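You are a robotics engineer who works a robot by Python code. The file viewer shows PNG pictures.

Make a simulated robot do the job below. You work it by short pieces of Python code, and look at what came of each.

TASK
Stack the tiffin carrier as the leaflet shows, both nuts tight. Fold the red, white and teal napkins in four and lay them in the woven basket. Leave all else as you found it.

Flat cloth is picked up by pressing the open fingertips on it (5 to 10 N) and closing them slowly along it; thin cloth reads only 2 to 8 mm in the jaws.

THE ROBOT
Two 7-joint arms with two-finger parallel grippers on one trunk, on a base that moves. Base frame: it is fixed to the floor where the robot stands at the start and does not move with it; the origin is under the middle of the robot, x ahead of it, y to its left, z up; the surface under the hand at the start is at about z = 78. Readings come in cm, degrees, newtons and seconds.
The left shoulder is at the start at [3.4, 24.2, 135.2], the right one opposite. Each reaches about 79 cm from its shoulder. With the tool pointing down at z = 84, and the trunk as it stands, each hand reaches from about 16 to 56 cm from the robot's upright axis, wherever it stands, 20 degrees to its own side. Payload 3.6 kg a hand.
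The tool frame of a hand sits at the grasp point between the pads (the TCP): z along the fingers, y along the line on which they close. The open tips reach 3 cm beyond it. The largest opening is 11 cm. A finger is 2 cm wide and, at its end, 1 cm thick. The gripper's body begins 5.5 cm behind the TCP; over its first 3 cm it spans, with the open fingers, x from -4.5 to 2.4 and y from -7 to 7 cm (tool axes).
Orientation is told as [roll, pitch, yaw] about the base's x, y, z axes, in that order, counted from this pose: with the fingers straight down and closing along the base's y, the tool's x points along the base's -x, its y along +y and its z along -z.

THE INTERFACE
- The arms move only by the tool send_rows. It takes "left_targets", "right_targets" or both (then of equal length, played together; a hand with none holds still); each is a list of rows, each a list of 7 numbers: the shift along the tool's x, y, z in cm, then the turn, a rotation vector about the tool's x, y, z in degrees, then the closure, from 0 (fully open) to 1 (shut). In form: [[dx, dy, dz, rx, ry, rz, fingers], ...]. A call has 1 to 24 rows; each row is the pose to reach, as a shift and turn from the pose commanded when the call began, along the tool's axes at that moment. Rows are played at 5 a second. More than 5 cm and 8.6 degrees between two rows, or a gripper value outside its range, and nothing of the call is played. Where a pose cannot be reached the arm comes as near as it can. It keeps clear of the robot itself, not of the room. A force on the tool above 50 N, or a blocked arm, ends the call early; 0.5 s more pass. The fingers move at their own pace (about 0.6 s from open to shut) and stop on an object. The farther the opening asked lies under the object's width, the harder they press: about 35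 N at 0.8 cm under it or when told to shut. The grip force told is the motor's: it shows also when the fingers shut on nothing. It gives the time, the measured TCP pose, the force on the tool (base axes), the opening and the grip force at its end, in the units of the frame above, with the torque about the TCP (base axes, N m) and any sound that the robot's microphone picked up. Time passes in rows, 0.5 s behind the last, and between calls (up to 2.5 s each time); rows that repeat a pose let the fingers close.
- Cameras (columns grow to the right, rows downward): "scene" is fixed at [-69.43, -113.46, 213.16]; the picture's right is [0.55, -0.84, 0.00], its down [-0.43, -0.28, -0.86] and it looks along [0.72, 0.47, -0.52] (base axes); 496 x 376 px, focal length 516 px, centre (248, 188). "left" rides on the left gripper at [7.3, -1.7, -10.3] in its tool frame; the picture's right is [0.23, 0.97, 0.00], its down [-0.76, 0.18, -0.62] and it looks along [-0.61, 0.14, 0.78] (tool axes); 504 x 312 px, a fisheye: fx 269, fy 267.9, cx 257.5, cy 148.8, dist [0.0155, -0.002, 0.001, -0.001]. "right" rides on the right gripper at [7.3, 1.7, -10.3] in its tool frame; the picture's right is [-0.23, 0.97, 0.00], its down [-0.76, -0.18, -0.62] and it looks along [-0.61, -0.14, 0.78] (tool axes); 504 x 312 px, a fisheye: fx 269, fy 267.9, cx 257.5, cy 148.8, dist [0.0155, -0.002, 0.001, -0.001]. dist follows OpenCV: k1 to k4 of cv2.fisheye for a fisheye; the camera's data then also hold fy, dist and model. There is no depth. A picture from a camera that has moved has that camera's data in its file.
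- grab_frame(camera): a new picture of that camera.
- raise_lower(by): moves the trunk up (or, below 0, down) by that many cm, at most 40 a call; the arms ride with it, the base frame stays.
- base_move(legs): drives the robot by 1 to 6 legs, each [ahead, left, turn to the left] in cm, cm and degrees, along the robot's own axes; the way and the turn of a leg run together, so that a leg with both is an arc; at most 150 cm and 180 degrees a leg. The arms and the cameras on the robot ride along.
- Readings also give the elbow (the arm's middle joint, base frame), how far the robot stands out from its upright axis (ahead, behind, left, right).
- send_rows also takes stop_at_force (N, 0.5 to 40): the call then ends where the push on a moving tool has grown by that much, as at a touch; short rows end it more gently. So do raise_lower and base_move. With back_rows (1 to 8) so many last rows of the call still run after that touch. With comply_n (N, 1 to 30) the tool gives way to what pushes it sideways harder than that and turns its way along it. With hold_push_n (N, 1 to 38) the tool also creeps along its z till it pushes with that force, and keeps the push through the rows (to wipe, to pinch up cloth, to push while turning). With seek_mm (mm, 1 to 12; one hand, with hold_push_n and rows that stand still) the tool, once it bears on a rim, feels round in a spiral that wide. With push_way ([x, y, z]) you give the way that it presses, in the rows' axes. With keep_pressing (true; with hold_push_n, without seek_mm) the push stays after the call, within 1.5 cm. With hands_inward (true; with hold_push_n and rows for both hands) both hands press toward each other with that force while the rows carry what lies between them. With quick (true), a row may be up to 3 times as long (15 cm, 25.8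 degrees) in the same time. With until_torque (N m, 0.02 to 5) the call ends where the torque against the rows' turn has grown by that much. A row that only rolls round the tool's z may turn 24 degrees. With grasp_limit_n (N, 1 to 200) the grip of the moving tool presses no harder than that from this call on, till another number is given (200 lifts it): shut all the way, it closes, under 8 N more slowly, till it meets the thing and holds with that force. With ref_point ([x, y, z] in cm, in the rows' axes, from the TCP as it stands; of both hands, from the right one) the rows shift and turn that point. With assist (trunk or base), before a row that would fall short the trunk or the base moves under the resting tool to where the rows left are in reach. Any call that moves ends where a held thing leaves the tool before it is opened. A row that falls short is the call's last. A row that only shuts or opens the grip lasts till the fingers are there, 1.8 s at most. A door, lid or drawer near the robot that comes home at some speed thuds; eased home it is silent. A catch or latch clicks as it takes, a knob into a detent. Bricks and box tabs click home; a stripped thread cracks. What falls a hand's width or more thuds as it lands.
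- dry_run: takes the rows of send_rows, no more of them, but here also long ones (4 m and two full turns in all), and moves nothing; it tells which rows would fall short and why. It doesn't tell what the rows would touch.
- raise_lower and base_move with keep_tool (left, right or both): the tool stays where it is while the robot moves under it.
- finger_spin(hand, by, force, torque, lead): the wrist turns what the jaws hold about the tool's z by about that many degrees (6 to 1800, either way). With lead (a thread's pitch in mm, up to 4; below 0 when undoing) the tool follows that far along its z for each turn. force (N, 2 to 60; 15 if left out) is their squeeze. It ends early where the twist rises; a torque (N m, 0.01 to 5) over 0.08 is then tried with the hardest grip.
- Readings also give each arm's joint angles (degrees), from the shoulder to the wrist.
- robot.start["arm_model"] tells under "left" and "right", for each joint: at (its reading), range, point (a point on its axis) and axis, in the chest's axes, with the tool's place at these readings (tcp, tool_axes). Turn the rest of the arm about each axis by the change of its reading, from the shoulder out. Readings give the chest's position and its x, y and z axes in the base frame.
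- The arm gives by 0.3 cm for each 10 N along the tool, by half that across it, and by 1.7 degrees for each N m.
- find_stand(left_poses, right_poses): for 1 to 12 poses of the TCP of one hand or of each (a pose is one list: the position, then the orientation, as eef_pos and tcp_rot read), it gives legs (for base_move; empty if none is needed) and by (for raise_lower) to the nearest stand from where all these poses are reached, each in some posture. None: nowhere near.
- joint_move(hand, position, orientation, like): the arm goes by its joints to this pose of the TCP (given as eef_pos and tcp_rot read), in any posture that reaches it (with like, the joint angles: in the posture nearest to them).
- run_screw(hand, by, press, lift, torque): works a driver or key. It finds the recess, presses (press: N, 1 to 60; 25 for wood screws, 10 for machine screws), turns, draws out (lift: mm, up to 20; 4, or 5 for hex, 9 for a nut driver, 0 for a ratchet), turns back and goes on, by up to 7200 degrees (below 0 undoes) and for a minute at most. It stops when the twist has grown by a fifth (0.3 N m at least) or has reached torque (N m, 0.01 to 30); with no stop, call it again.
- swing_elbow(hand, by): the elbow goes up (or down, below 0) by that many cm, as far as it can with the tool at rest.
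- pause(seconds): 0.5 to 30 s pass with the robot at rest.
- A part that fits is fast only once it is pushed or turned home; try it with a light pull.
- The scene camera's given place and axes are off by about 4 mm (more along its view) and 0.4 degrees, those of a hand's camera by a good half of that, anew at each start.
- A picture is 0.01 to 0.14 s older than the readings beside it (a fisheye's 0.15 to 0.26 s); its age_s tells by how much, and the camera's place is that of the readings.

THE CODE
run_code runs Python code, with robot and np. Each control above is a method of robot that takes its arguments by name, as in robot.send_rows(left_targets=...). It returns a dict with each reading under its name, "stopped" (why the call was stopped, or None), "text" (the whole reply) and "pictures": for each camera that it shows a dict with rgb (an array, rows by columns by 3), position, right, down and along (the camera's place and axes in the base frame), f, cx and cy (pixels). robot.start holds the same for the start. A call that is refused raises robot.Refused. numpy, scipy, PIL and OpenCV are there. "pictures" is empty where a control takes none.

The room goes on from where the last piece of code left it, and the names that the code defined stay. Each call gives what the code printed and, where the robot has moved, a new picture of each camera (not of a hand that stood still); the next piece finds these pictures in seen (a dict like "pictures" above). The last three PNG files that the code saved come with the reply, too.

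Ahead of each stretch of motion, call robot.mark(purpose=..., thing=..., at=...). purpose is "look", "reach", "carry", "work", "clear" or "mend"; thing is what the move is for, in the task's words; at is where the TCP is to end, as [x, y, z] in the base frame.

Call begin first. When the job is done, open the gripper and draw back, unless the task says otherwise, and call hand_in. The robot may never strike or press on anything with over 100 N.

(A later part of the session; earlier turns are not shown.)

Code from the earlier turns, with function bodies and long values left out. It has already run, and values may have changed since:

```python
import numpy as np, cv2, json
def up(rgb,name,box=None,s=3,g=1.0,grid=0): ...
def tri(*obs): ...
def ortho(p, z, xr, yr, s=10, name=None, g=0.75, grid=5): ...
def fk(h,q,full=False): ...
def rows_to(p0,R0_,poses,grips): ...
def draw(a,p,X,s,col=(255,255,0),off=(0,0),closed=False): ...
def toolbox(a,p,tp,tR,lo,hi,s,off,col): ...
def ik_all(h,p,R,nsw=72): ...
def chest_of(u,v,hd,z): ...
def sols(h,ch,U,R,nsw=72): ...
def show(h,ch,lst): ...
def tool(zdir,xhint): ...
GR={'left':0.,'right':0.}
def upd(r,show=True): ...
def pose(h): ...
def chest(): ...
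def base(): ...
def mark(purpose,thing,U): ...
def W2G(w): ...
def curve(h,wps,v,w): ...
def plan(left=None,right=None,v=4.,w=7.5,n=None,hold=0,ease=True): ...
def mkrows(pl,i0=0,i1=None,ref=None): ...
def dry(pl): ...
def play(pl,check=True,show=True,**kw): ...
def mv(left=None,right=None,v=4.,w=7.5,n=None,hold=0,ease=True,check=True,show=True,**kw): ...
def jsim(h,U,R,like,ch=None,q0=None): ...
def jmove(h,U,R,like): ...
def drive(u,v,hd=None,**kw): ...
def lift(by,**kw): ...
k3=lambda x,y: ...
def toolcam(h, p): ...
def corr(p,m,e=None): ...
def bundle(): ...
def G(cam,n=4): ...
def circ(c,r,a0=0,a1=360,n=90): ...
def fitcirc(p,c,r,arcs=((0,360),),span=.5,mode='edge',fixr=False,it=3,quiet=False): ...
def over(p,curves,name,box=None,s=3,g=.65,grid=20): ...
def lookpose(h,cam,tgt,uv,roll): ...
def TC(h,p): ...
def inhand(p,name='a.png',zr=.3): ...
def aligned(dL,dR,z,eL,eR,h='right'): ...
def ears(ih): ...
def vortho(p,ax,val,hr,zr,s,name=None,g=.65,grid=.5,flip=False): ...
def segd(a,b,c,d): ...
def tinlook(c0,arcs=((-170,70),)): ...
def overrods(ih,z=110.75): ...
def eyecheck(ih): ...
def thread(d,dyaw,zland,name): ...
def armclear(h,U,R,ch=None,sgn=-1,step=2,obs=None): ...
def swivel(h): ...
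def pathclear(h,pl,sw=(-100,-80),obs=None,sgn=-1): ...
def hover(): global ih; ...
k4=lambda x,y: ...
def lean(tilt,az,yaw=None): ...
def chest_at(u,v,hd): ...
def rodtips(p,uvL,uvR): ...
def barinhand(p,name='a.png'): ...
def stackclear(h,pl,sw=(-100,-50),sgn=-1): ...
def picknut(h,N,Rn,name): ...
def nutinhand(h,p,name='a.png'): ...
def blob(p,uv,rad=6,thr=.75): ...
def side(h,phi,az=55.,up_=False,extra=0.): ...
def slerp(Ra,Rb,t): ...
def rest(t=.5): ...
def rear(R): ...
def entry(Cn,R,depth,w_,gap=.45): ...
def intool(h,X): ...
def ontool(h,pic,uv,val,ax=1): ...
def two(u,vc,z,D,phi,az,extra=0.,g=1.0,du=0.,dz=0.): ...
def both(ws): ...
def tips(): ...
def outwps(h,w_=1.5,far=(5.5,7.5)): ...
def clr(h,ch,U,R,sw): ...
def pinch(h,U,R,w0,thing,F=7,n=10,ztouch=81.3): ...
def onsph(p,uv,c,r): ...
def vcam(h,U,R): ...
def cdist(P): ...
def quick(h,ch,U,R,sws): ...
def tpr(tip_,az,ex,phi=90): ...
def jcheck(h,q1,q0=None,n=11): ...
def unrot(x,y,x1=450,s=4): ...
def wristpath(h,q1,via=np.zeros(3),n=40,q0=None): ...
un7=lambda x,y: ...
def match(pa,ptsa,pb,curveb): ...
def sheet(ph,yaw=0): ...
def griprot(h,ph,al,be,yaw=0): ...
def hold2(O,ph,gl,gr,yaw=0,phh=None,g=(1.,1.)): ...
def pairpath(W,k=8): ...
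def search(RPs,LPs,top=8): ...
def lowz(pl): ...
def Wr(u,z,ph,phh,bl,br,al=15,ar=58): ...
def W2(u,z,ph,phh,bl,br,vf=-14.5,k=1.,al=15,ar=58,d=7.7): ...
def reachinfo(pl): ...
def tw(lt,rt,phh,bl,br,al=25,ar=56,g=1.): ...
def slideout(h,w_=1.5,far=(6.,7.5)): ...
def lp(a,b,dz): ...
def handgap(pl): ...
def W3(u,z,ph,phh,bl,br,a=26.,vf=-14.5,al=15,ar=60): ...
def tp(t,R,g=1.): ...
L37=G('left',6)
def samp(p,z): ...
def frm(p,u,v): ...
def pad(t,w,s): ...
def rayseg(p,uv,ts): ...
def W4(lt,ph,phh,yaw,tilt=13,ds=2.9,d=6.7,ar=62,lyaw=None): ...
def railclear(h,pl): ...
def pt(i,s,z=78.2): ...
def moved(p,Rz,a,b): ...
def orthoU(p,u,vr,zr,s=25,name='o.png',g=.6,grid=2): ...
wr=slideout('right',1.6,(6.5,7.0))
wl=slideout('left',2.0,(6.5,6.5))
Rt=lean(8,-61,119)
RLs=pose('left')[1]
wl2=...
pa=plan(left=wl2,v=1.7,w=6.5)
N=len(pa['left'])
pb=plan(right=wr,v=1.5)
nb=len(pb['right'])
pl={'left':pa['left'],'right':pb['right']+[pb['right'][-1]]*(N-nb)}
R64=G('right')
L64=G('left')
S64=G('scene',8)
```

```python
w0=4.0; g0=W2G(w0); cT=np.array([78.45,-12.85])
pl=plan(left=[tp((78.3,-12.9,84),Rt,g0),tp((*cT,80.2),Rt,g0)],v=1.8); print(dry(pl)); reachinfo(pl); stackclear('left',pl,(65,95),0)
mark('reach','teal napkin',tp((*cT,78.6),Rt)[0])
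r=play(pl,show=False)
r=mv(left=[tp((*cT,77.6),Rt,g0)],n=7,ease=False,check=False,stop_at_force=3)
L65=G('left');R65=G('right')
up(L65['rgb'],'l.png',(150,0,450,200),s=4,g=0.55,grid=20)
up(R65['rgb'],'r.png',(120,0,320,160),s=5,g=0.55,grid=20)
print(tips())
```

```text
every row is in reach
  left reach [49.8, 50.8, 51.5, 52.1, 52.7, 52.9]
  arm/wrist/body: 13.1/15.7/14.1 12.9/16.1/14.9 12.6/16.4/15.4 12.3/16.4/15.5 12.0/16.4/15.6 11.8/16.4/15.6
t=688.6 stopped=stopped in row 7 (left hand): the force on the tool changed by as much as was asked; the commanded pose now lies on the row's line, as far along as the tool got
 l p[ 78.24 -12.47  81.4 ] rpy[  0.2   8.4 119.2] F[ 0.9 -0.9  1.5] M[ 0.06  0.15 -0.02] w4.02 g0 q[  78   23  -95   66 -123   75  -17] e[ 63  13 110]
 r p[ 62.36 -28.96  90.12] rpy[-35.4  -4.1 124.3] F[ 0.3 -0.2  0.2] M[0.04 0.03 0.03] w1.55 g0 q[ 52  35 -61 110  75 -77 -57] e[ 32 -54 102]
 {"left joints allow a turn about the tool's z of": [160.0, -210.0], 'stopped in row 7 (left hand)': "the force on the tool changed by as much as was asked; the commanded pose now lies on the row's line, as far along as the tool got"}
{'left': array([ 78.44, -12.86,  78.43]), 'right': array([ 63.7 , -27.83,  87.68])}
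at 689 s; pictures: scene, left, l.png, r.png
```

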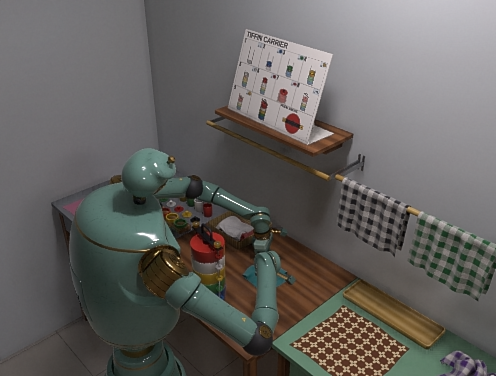

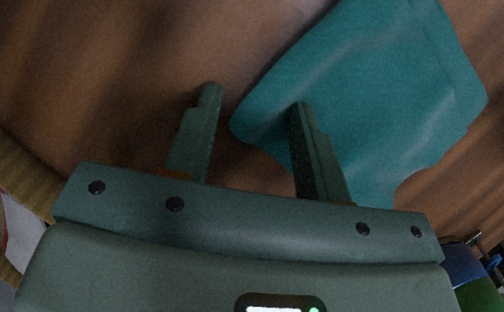

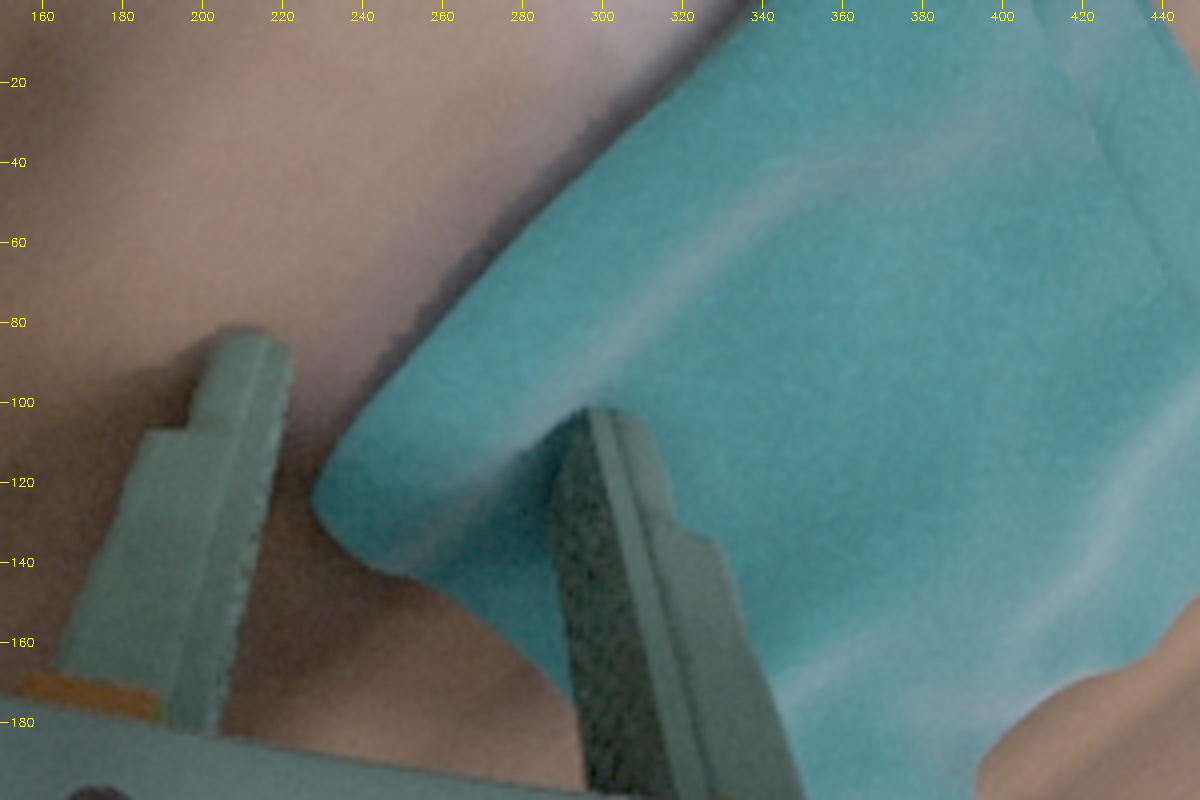

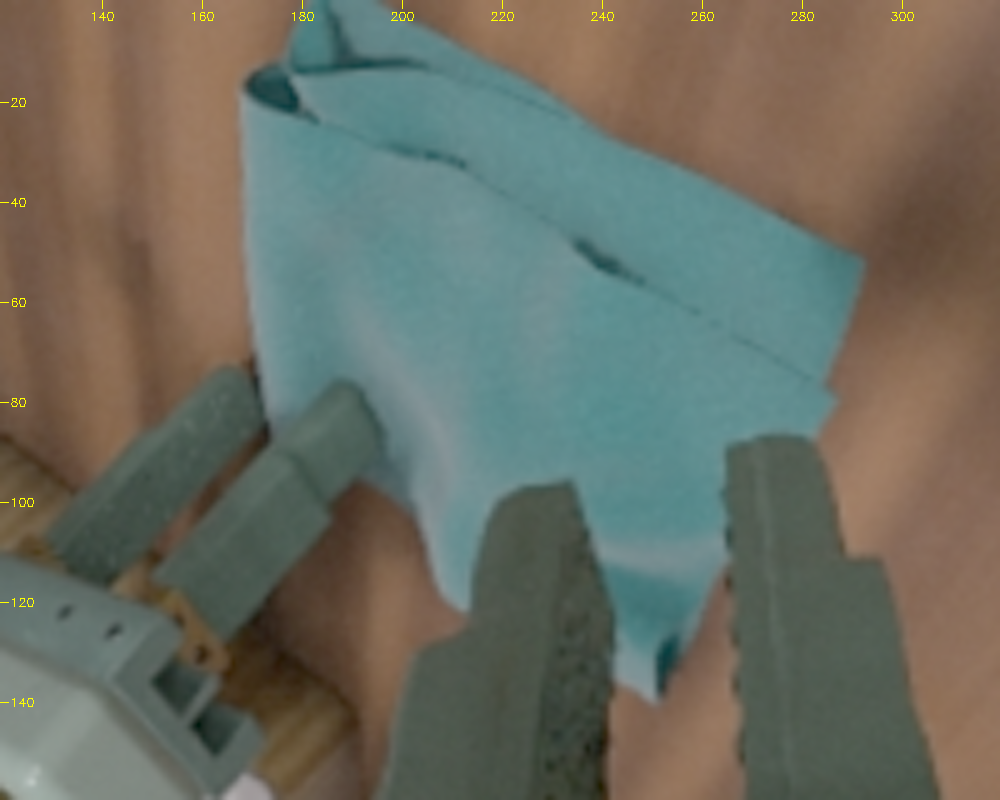

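```python
n=10
rows=[[0,0,0,0,0,0,g0]]*3
for i in range(n):
    fr=(i+1)/n; g=g0+(1-g0)*fr; rows.append([0,float(min(fr*w0/2*1.03,1.75)),0,0,0,0,float(g)])
rows+=[[0,1.75,0,0,0,0,1.0]]*2
mark('work','teal napkin',pose('left')[0]+1.75*pose('left')[1][:,1])
r=upd(robot.send_rows(left_targets=rows,hold_push_n=5)); GR['left']=1.0
L66=G('left');R66=G('right')
up(L66['rgb'],'l.png',(150,0,480,200),s=3,g=0.55,grid=20)
up(R66['rgb'],'r.png',(120,0,320,160),s=5,g=0.55,grid=20)
print(tips())
```

```text
t=696.6 stopped=None
 l p[ 76.86 -13.3   81.39] rpy[  0.1   8.4 119.2] F[ 2.2 -0.1  5.3] M[ 0.08  0.11 -0.03] w0.34 g5 q[  78   23  -95   69 -125   75  -14] e[ 63  13 110]
 r p[ 62.35 -28.97  90.13] rpy[-35.4  -4.1 124.3] F[ 0.3 -0.1  0.1] M[0.03 0.04 0.03] w1.55 g0 q[ 52  35 -61 110  75 -77 -57] e[ 32 -54 102]
 {"left joints allow a turn about the tool's z of": [160.0, -200.0]}
{'left': array([ 77.07, -13.68,  78.42]), 'right': array([ 63.69, -27.85,  87.69])}
at 697 s; pictures: scene, left, l.png, r.png
```

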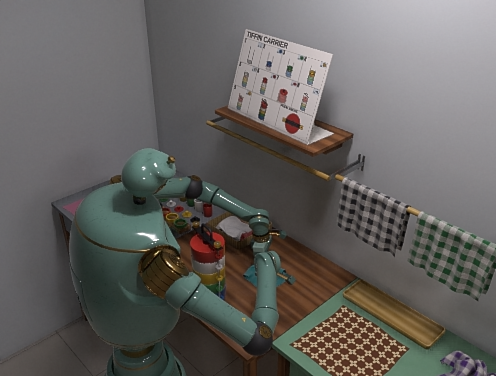

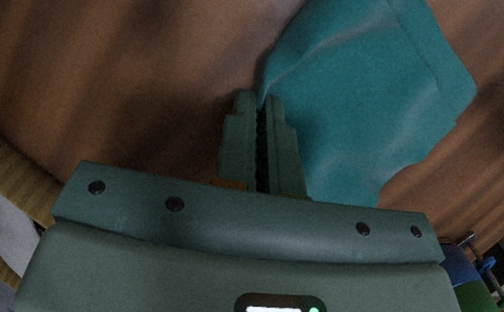

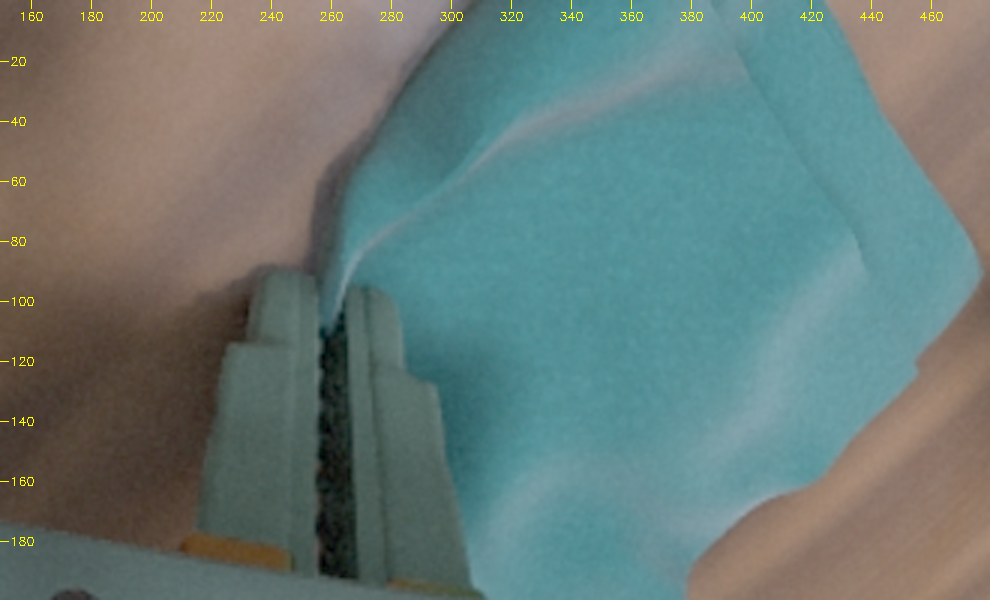

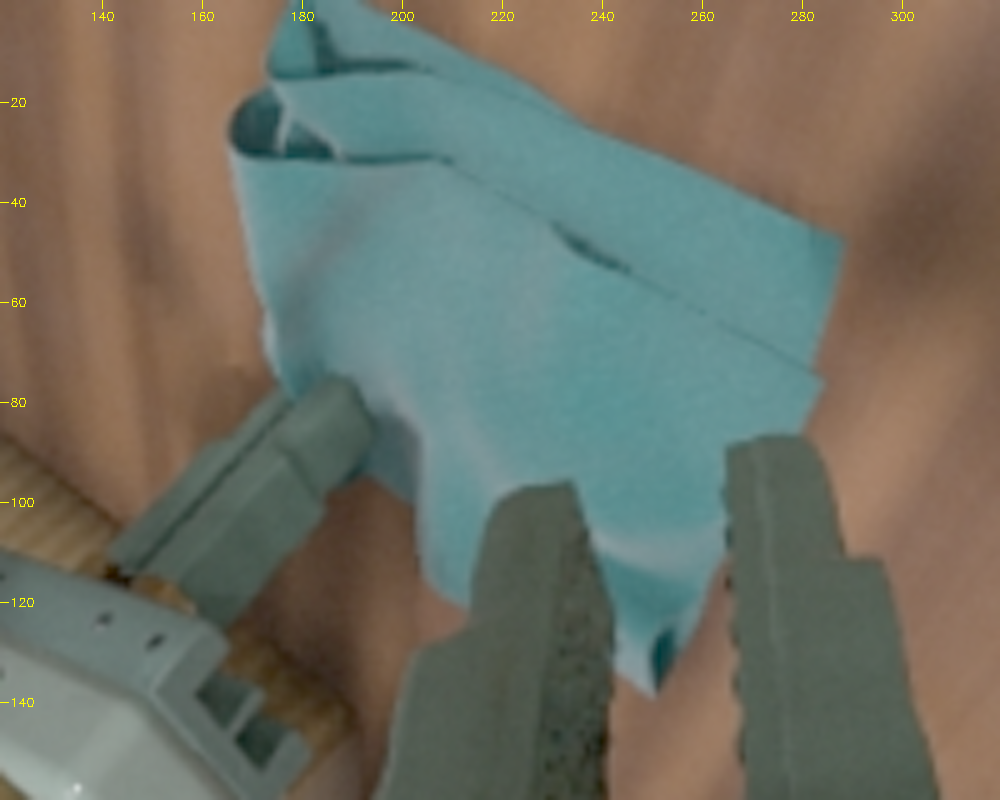

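```python
print(r['text'][:1500])
r=upd(robot.pause(seconds=.5))
```

```text
time: 696.6
left_eef_pos: [71.69, -30.75, 81.39]
left_tcp_rot: [0.1, 8.4, 105.8]
left_ft_force: [2.1, -0.6, 5.3]
left_mean force: [2.13, -0.58, 5.25]
left_torque: [0.1, 0.09, -0.03]
left_grip_width: 0.34
left_gripper_force: 5.1
left_joint angles: [78.2, 22.8, -95.3, 69.2, -124.8, 74.9, -13.8]
left_elbow: [63.92, -1.69, 109.78]
right_eef_pos: [53.94, -42.63, 90.13]
right_tcp_rot: [-35.4, -4.1, 110.9]
right_ft_force: [0.3, -0.2, 0.1]
right_mean force: [0.11, -0.21, 0.23]
right_torque: [0.04, 0.03, 0.03]
right_grip_width: 1.55
right_gripper_force: 0.1
right_joint angles: [52.3, 35.2, -60.9, 110.4, 75.1, -77.1, -57.0]
right_elbow: [18.22, -60.0, 101.79]
left joints allow a turn about the tool's z of: [160.0, -200.0]
trunk travel left (down, up): [-31.6, 44.7]
robot x, y, heading: [16.35, -12.04, -31.9]
stands out: [65.0, 30.0, 40.0, 48.0]
chest position: [20.68, -14.42, 120.27]
chest axes: [[0.8425, -0.5218, -0.1337], [0.5266, 0.8501, 0.0], [0.1137, -0.0704, 0.991]]
t=697.1 stopped=None
 l p[ 76.86 -13.3   81.39] rpy[  0.1   8.4 119.2] F[ 2.2 -0.1  5.3] M[ 0.1   0.11 -0.03] w0.34 g5 q[  78   23  -95   69 -125   75  -14] e[ 63  13 110]
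 r p[ 62.35 -28.97  90.13] rpy[-35.4  -4.1 124.3] F[ 0.  -0.1  0.2] M[0.03 0.01 0.01] w1.55 g0 q[ 52  35 -61 110  75 -77 -57] e[ 32 -54 102]
at 697 s; pictures: scene
```

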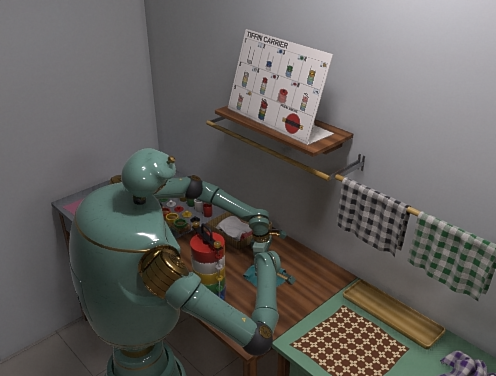

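```python
mark('work','teal napkin',pose('left')[0])
r=upd(robot.send_rows(left_targets=[[0,0,0,0,0,0,1.0]]*2,grasp_limit_n=200))
```

```text
t=697.6 stopped=None
 l p[ 76.86 -13.3   81.39] rpy[  0.1   8.4 119.2] F[ 2.1 -0.   5.3] M[ 0.08  0.1  -0.03] w0.34 g5 q[  78   23  -95   69 -125   75  -14] e[ 63  13 110]
 r p[ 62.35 -28.97  90.13] rpy[-35.4  -4.1 124.3] F[ 0.1 -0.2  0.3] M[0.02 0.03 0.02] w1.55 g0 q[ 52  35 -61 110  75 -77 -57] e[ 32 -54 102]
 {"left joints allow a turn about the tool's z of": [160.0, -200.0]}
at 698 s; pictures: scene
```

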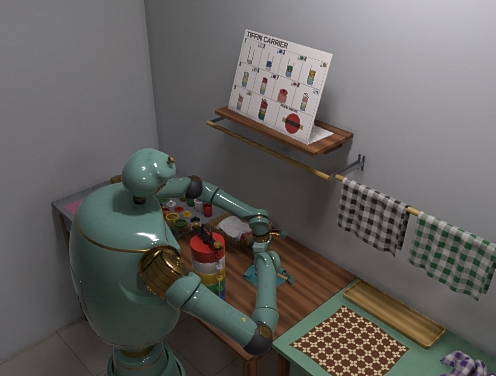

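```python
r=upd(robot.send_rows(left_targets=[[0,0,0,0,0,0,W2G(.72)],[0,0,0,0,0,0,1.0],[0,0,0,0,0,0,1.0]]))
L67=G('left'); up(L67['rgb'],'l.png',(200,40,340,170),s=7,g=0.55,grid=10)
```

```text
t=698.9 stopped=None
 l p[ 76.86 -13.34  81.41] rpy[  0.2   8.2 119.2] F[ 0.9 -0.1  1.6] M[ 0.02  0.15 -0.03] w0.26 g34 q[  78   23  -95   69 -125   75  -14] e[ 63  13 110]
 r p[ 62.36 -28.97  90.12] rpy[-35.4  -4.1 124.3] F[ 0.1 -0.2  0.4] M[0.02 0.04 0.03] w1.55 g0 q[ 52  35 -61 110  75 -77 -57] e[ 32 -54 102]
 {"left joints allow a turn about the tool's z of": [160.0, -200.0]}
at 699 s; pictures: scene, l.png
```

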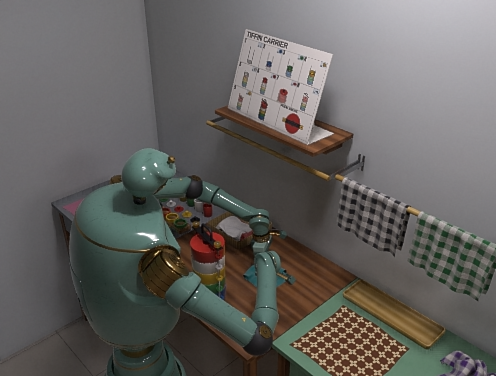

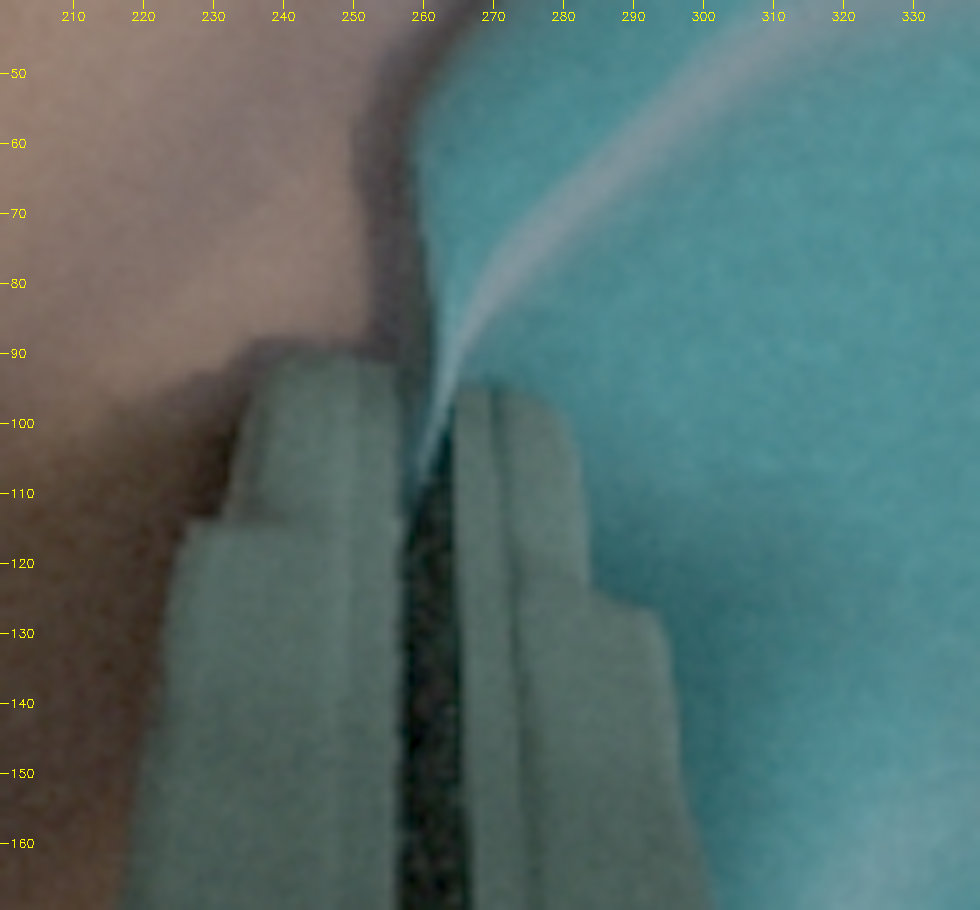

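```python
wl=[tp((76.7,-13.8,84),lean(8,-61,119)),tp((75.4,-13.5,91),lean(8,-58,122)),tp((74.4,-11.3,97),lean(10,-40,137)),tp((75.8,-5.8,99.8),lean(16,-15,168))]
pl=plan(left=wl,v=1.7,w=5.0); print(len(pl['left']),dry(pl)); railclear('left',pl); stackclear('left',pl,(70,100),0)
mark('carry','teal napkin',wl[-1][0])
r=play(pl); rest(.7)
L68=G('left');R68=G('right');S68=G('scene',8)
up(L68['rgb'],'l.png',None,s=2,g=0.55,grid=20)
up(R68['rgb'],'r.png',(40,40,260,230),s=4,g=0.55,grid=20)
up(S68['rgb'],'s.png',(205,185,295,275),s=10,g=0.65,grid=10)
print(tips())
```

```text
19 every row is in reach
  left rail [12.3, 12.3, 12.5, 12.6, 12.9, 12.5, 11.1, 9.8, 8.7, 7.7, 7.0, 6.6, 6.6, 6.6, 6.6, 6.6, 6.7, 6.7, 6.6]
  arm/wrist/body: 11.7/15.0/14.2 11.9/14.9/14.1 12.2/14.8/14.0 12.5/14.7/13.8 12.8/14.8/13.6 13.1/14.8/13.3 13.4/15.0/12.9 13.7/15.3/12.6 14.1/15.6/12.5 14.5/16.0/12.4 15.0/16.5/12.2 15.4/16.9/12.2 15.7/17.0/12.5 16.1/16.9/12.8 16.4/16.9/13.2 16.7/16.9/13.7 17.0/17.0/14.3 17.3/17.1/14.9 17.4/17.2/15.1
t=703.0 stopped=None
 l p[ 74.93  -5.64 102.4 ] rpy[  0.6  15.8 168.1] F[ 0.5 -0.8 -0.7] M[ 0.1   0.04 -0.02] w0.26 g33 q[  99   43  -90  106 -135  102   38] e[ 62  24 120]
 r p[ 62.38 -28.96  90.11] rpy[-35.4  -4.2 124.3] F[ 0.  -0.2  0.1] M[0.04 0.01 0.02] w1.55 g0 q[ 52  35 -61 110  75 -77 -57] e[ 32 -54 102]
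 {"left joints allow a turn about the tool's z of": [220.0, -150.0]}
{'left': array([75.72, -5.88, 99.52]), 'right': array([ 63.71, -27.84,  87.68])}
at 705 s; pictures: scene, left, l.png, r.png, s.png
```

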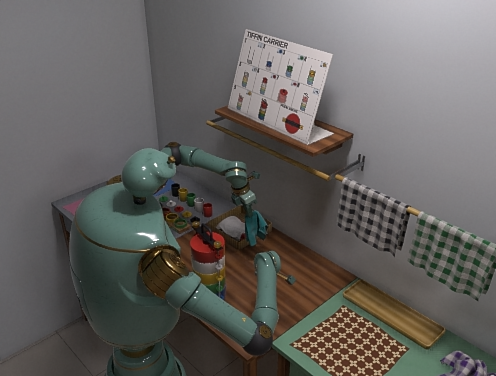

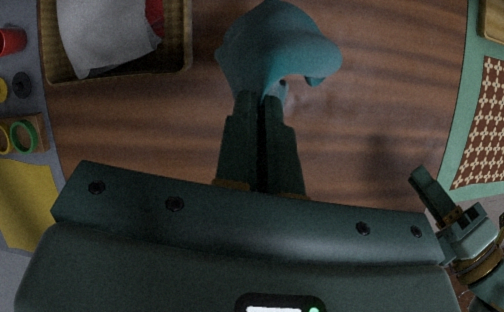

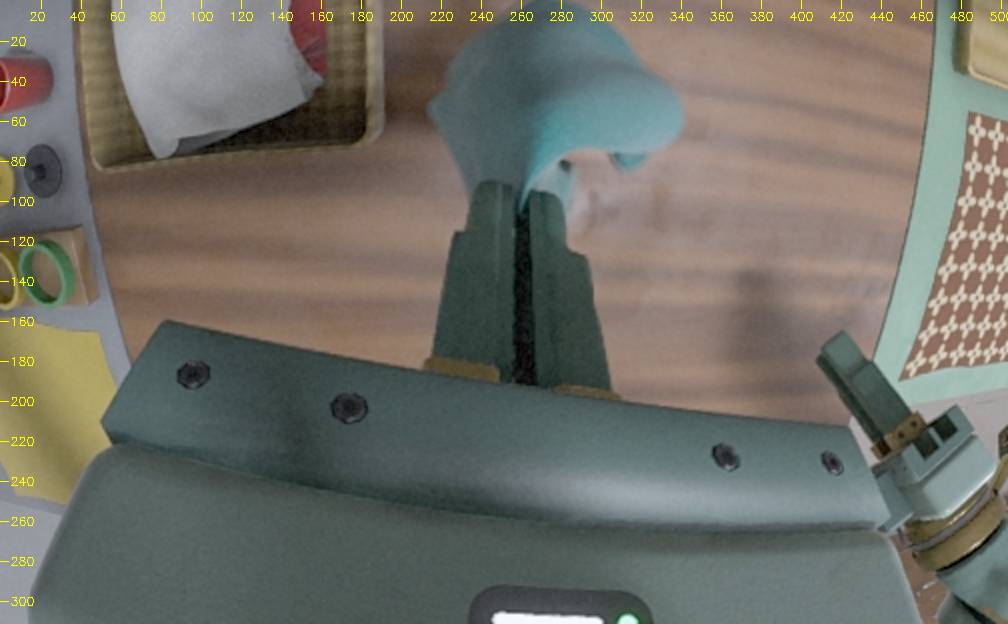

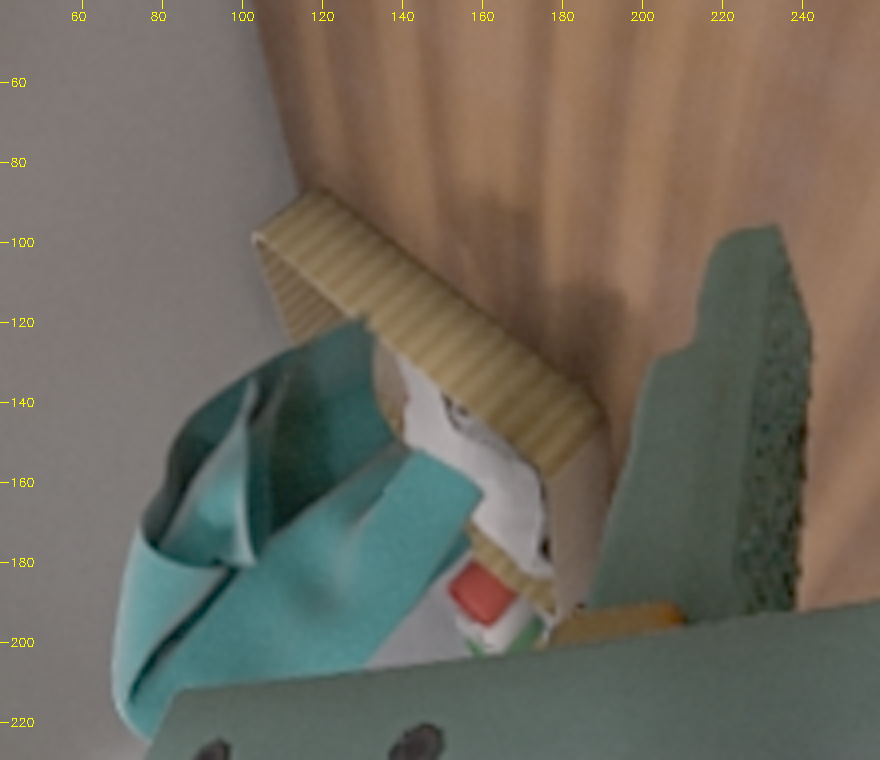

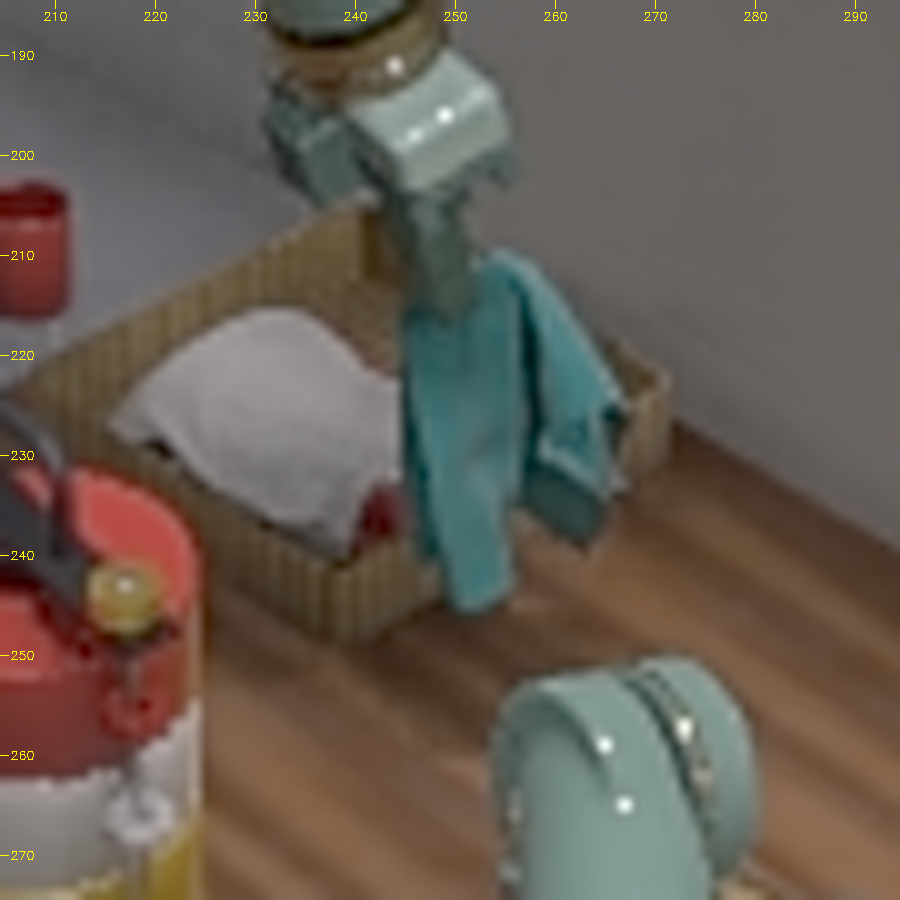

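```python
R68=G('right',8); S68=G('scene',12)
up(R68['rgb'],'r.png',(60,105,180,230),s=9,g=0.5,grid=10)
up(S68['rgb'],'s.png',(238,203,274,251),s=22,g=0.65,grid=5)
up(L68['rgb'],'l.png',(200,0,350,115),s=7,g=0.5,grid=10)
for n,a,b in [('A',(131,120),(263,239)),('B',(160,163),(250.5,245.5)),('C',(143,152),(255.5,244)),('D',(104,180),(258.5,230)),('E',(75,173),(266,225)),('F',(102,135),(267,233.5)),('G',(157,173),(247,240))]:
    print(n,tri((R68,a),(S68,b)))
```

```text
A (array([80.61, -8.08, 86.03]), [[-0.1, -0.1], [-0.0, 0.0]])
B (array([72.03, -9.82, 88.43]), [[1.6, 0.2], [0.3, -0.4]])
C (array([ 73.89, -10.99,  88.98]), [[3.3, 0.8], [0.8, -0.7]])
D (array([ 75.3 , -10.84,  94.71]), [[0.6, 0.2], [0.2, -0.1]])
E (array([ 77.79, -12.42,  96.64]), [[0.2, 0.1], [0.1, -0.0]])
F (array([ 79.68, -11.3 ,  91.03]), [[0.6, 0.3], [0.2, -0.1]])
G (array([72.67, -6.95, 89.05]), [[-0.1, -0.0], [-0.0, 0.0]])
at 705 s; pictures: r.png, s.png, l.png
```

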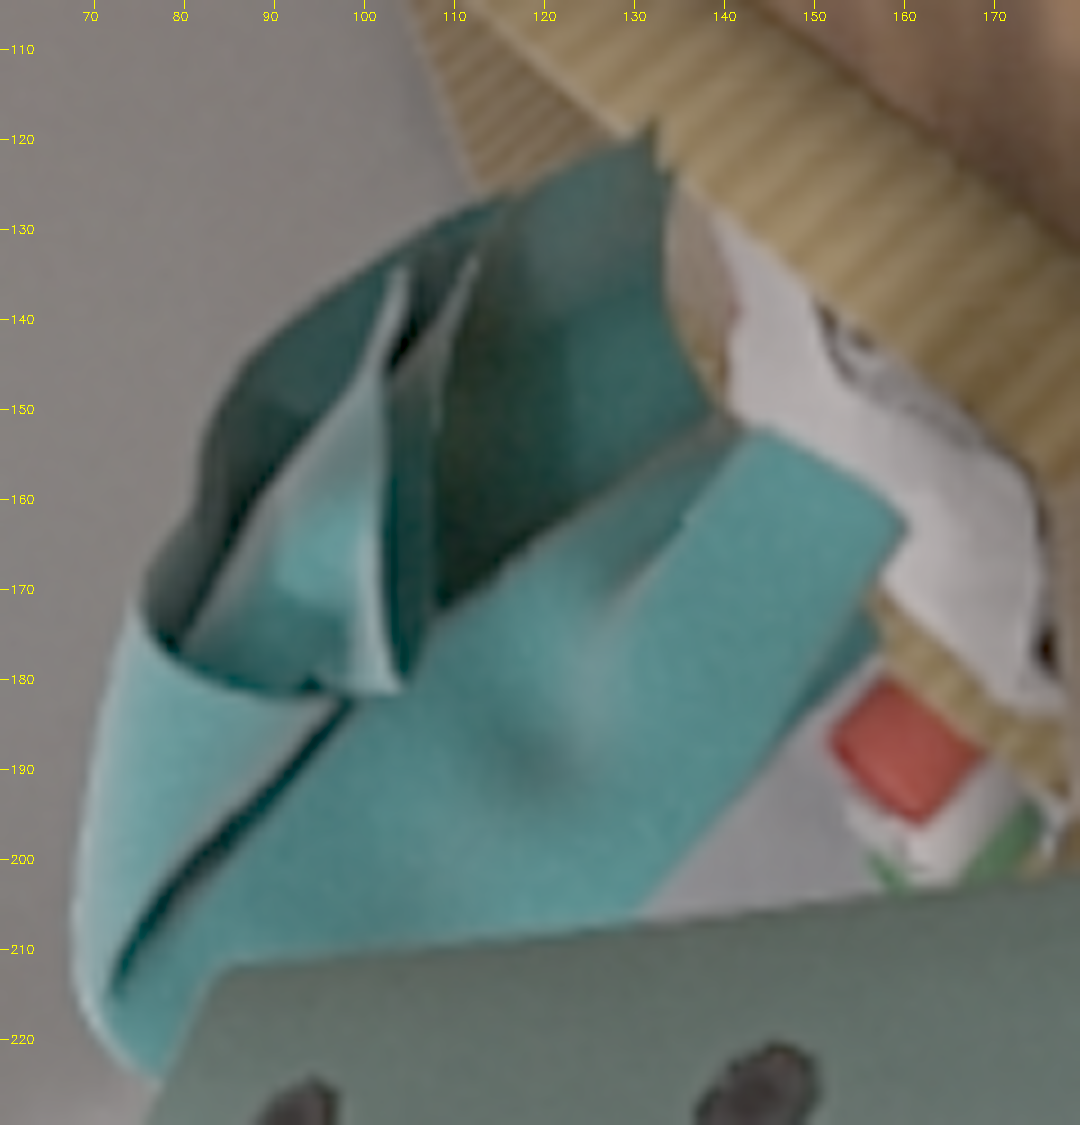

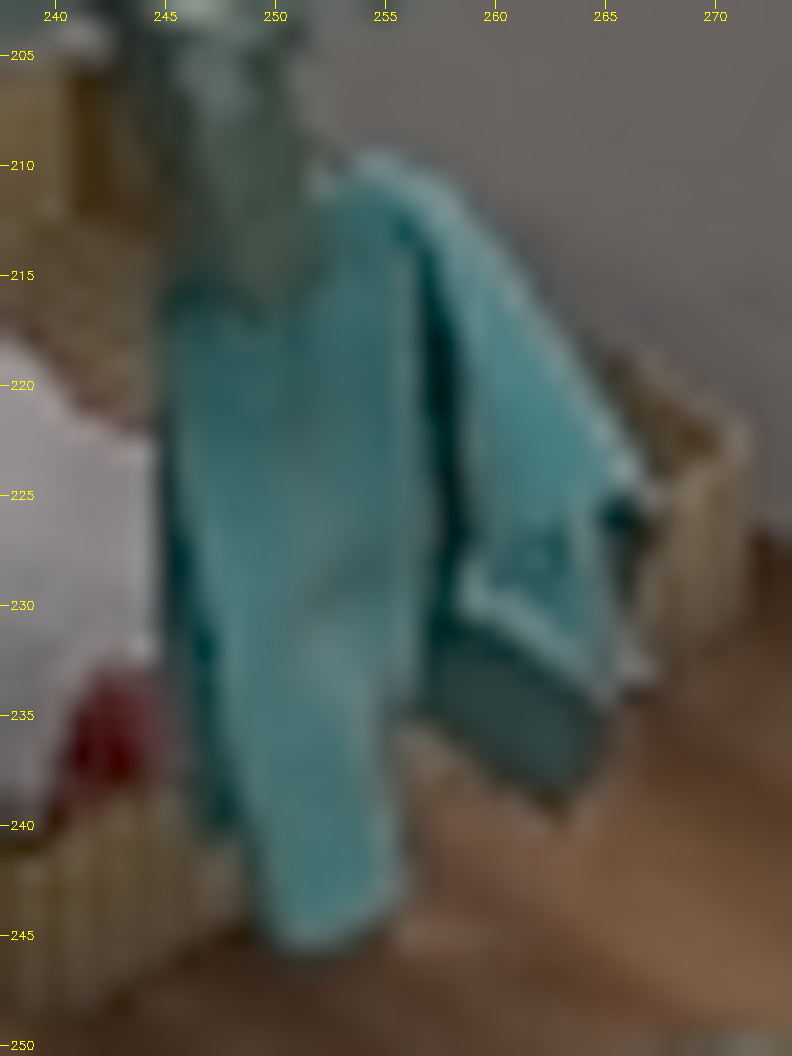

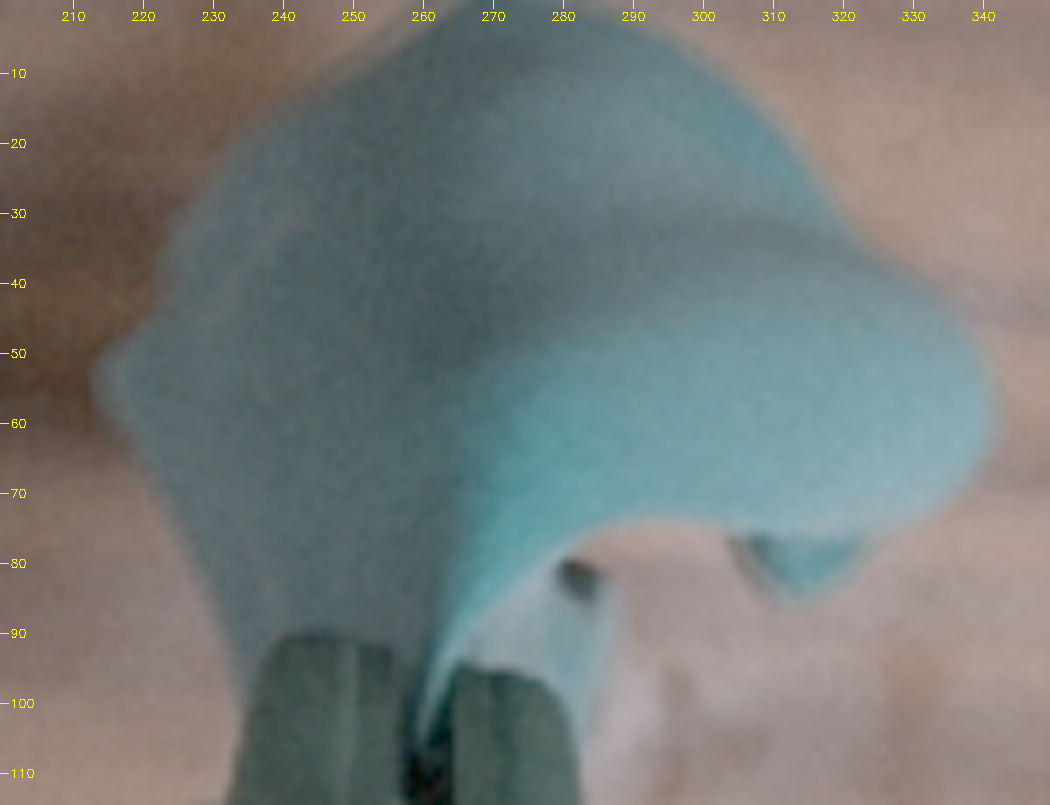

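```python
def Rh(yaw,tau,gam):
    a=np.radians(yaw); xh=np.array([-np.cos(a),-np.sin(a),0]); yh=np.array([-np.sin(a),np.cos(a),0]); t,g=np.radians([tau,gam])
    z=np.array([0,0,-1.])*np.cos(t)+yh*np.sin(t); z2=z*np.cos(g)+xh*np.sin(g); x2=xh*np.cos(g)-z*np.sin(g)
    return np.c_[x2,np.cross(z2,x2),z2]
print((Rh(168,0,16)-pose('left')[1]).round(2))
wl=[tp((79.3,-0.5,100.3),Rh(190,17,6)),tp((83,4,100.3),Rh(207,28,-4)),tp((85.6,6.3,99.3),Rh(217,33,-10))]
pl=plan(left=wl,v=1.7,w=5.0); print(len(pl['left']),dry(pl)); railclear('left',pl); reachinfo(pl)
show('left',chest(),[('W%d'%i,w[0],w[1]) for i,w in enumerate(wl)])
wf=[tp((86,7.2,94.5),Rh(217,33,-10)),tp((84.8,10.3,90.5),Rh(215,35,-6)),tp((83,13.8,86.5),Rh(211,35,0)),tp((81.2,16.8,83),Rh(207,32,6))]
p2={'left':wf}; railclear('left',p2); lowz(p2); show('left',chest(),[('F%d'%i,w[0],w[1]) for i,w in enumerate(wf)]); print(swivel('left'))
```

```text
[[-0.    0.    0.01]
 [ 0.   -0.    0.01]
 [ 0.   -0.01  0.  ]]
13 every row is in reach
  left rail [6.2, 5.1, 4.2, 3.2, 2.4, 1.7, 1.3, 1.0, 0.9, 1.1, 1.7, 2.7, 3.0]
  left reach [41.1, 41.4, 41.9, 42.4, 42.9, 43.6, 44.2, 44.9, 45.7, 46.6, 47.5, 48.5, 48.9]
W0        | n29 m 46 q[  68   47  -46   98  112 -117  -71] e[ 60  27 111] | n26 m 46 q[ 101   55  -92   98 -113   86   48] e[ 60  29 121]
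W1        | n36 m 51 q[  59   49  -29   90  113 -112  -75] e[ 58  29 108] | n43 m 54 q[  87   61  -75   90 -106   83   46] e[ 58  32 117]
W2        | n46 m 53 q[  54   48  -22   83  111 -107  -79] e[ 57  29 107] | n51 m 61 q[ 83  63 -73  83 -98  76  46] e[ 57  33 117]
  left rail [2.6, 4.5, 7.0, 9.3]
  left lowest body z [97.4, 93.2, 89.4, 86.2]
F0        | n55 m 58 q[  48   43  -15   80  105 -106  -86] e[ 56  27 104] | n60 m 64 q[ 74  62 -69  80 -98  72  42] e[ 57  33 114]
F1        | n54 m 61 q[ 36  44  -8  83 100 -99 -95] e[ 52  29 101] | n61 m 61 q[ 60  66 -60  83 -99  65  40] e[ 54  35 112]
F2        | n58 m 57 q[  25   37    7   87   92 -102 -104] e[49 28 97] | n61 m 57 q[  43   68  -46   87 -103   59   37] e[ 51  37 110]
F3        | n60 m 54 q[  19   32   15   90   84 -103 -112] e[46 27 95] | n59 m 54 q[  34   71  -44   90 -106   52   39] e[ 49  38 110]
90.0
at 705 s; pictures: scene
```

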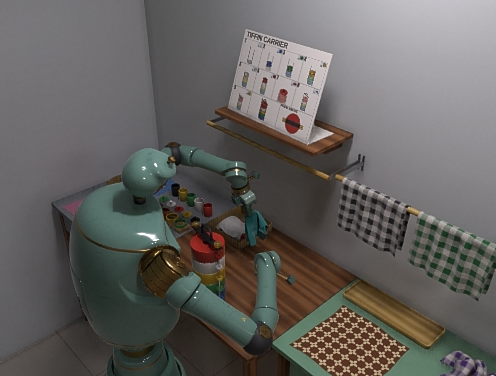

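```python
wl=[tp((78.8,-1.0,99.2),Rh(189,22,7)),tp((82.6,3.8,98.8),Rh(207,34,-3)),tp((85.6,6.5,98.0),Rh(218,37,-10))]
pl=plan(left=wl,v=1.7,w=5.0); print(len(pl['left']),dry(pl)); railclear('left',pl)
```

```text
14 every row is in reach
  left rail [6.4, 5.8, 5.2, 4.6, 4.2, 3.8, 3.6, 3.6, 3.6, 3.9, 4.2, 4.5, 4.0, 3.6]
at 705 s; pictures: scene
```

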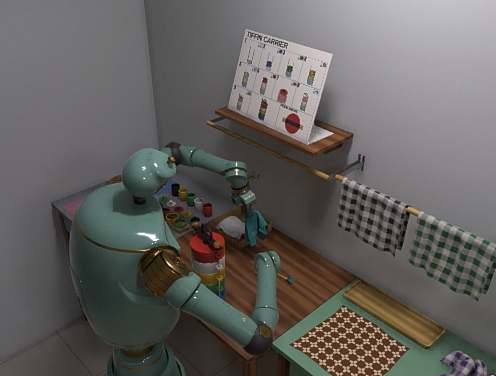

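```python
mark('carry','teal napkin',wl[-1][0])
r=play(pl); rest(.6)
L69=G('left');R69=G('right',8);S69=G('scene',12)
up(L69['rgb'],'l.png',(100,0,460,200),s=3,g=0.55,grid=20)
up(R69['rgb'],'r.png',(60,90,200,230),s=7,g=0.5,grid=10)
up(S69['rgb'],'s.png',(205,172,285,252),s=12,g=0.65,grid=10)
print(tips())
```

```text
t=708.3 stopped=None
 l p[ 84.92   8.29 100.35] rpy[  37.7   -7.8 -148. ] F[ 1.6 -1.1 -0.5] M[ 0.1   0.15 -0.12] w0.26 g33 q[ 73  64 -63  85 -99  71  46] e[ 56  34 114]
 r p[ 62.38 -28.95  90.12] rpy[-35.4  -4.1 124.3] F[ 0.1 -0.5  0.1] M[0.06 0.01 0.05] w1.55 g0 q[ 52  35 -61 110  75 -77 -57] e[ 32 -54 102]
 {"left joints allow a turn about the tool's z of": [210.0, -130.0]}
{'left': array([85.53,  6.54, 98.02]), 'right': array([ 63.71, -27.83,  87.67])}
at 710 s; pictures: scene, left, l.png, r.png, s.png
```

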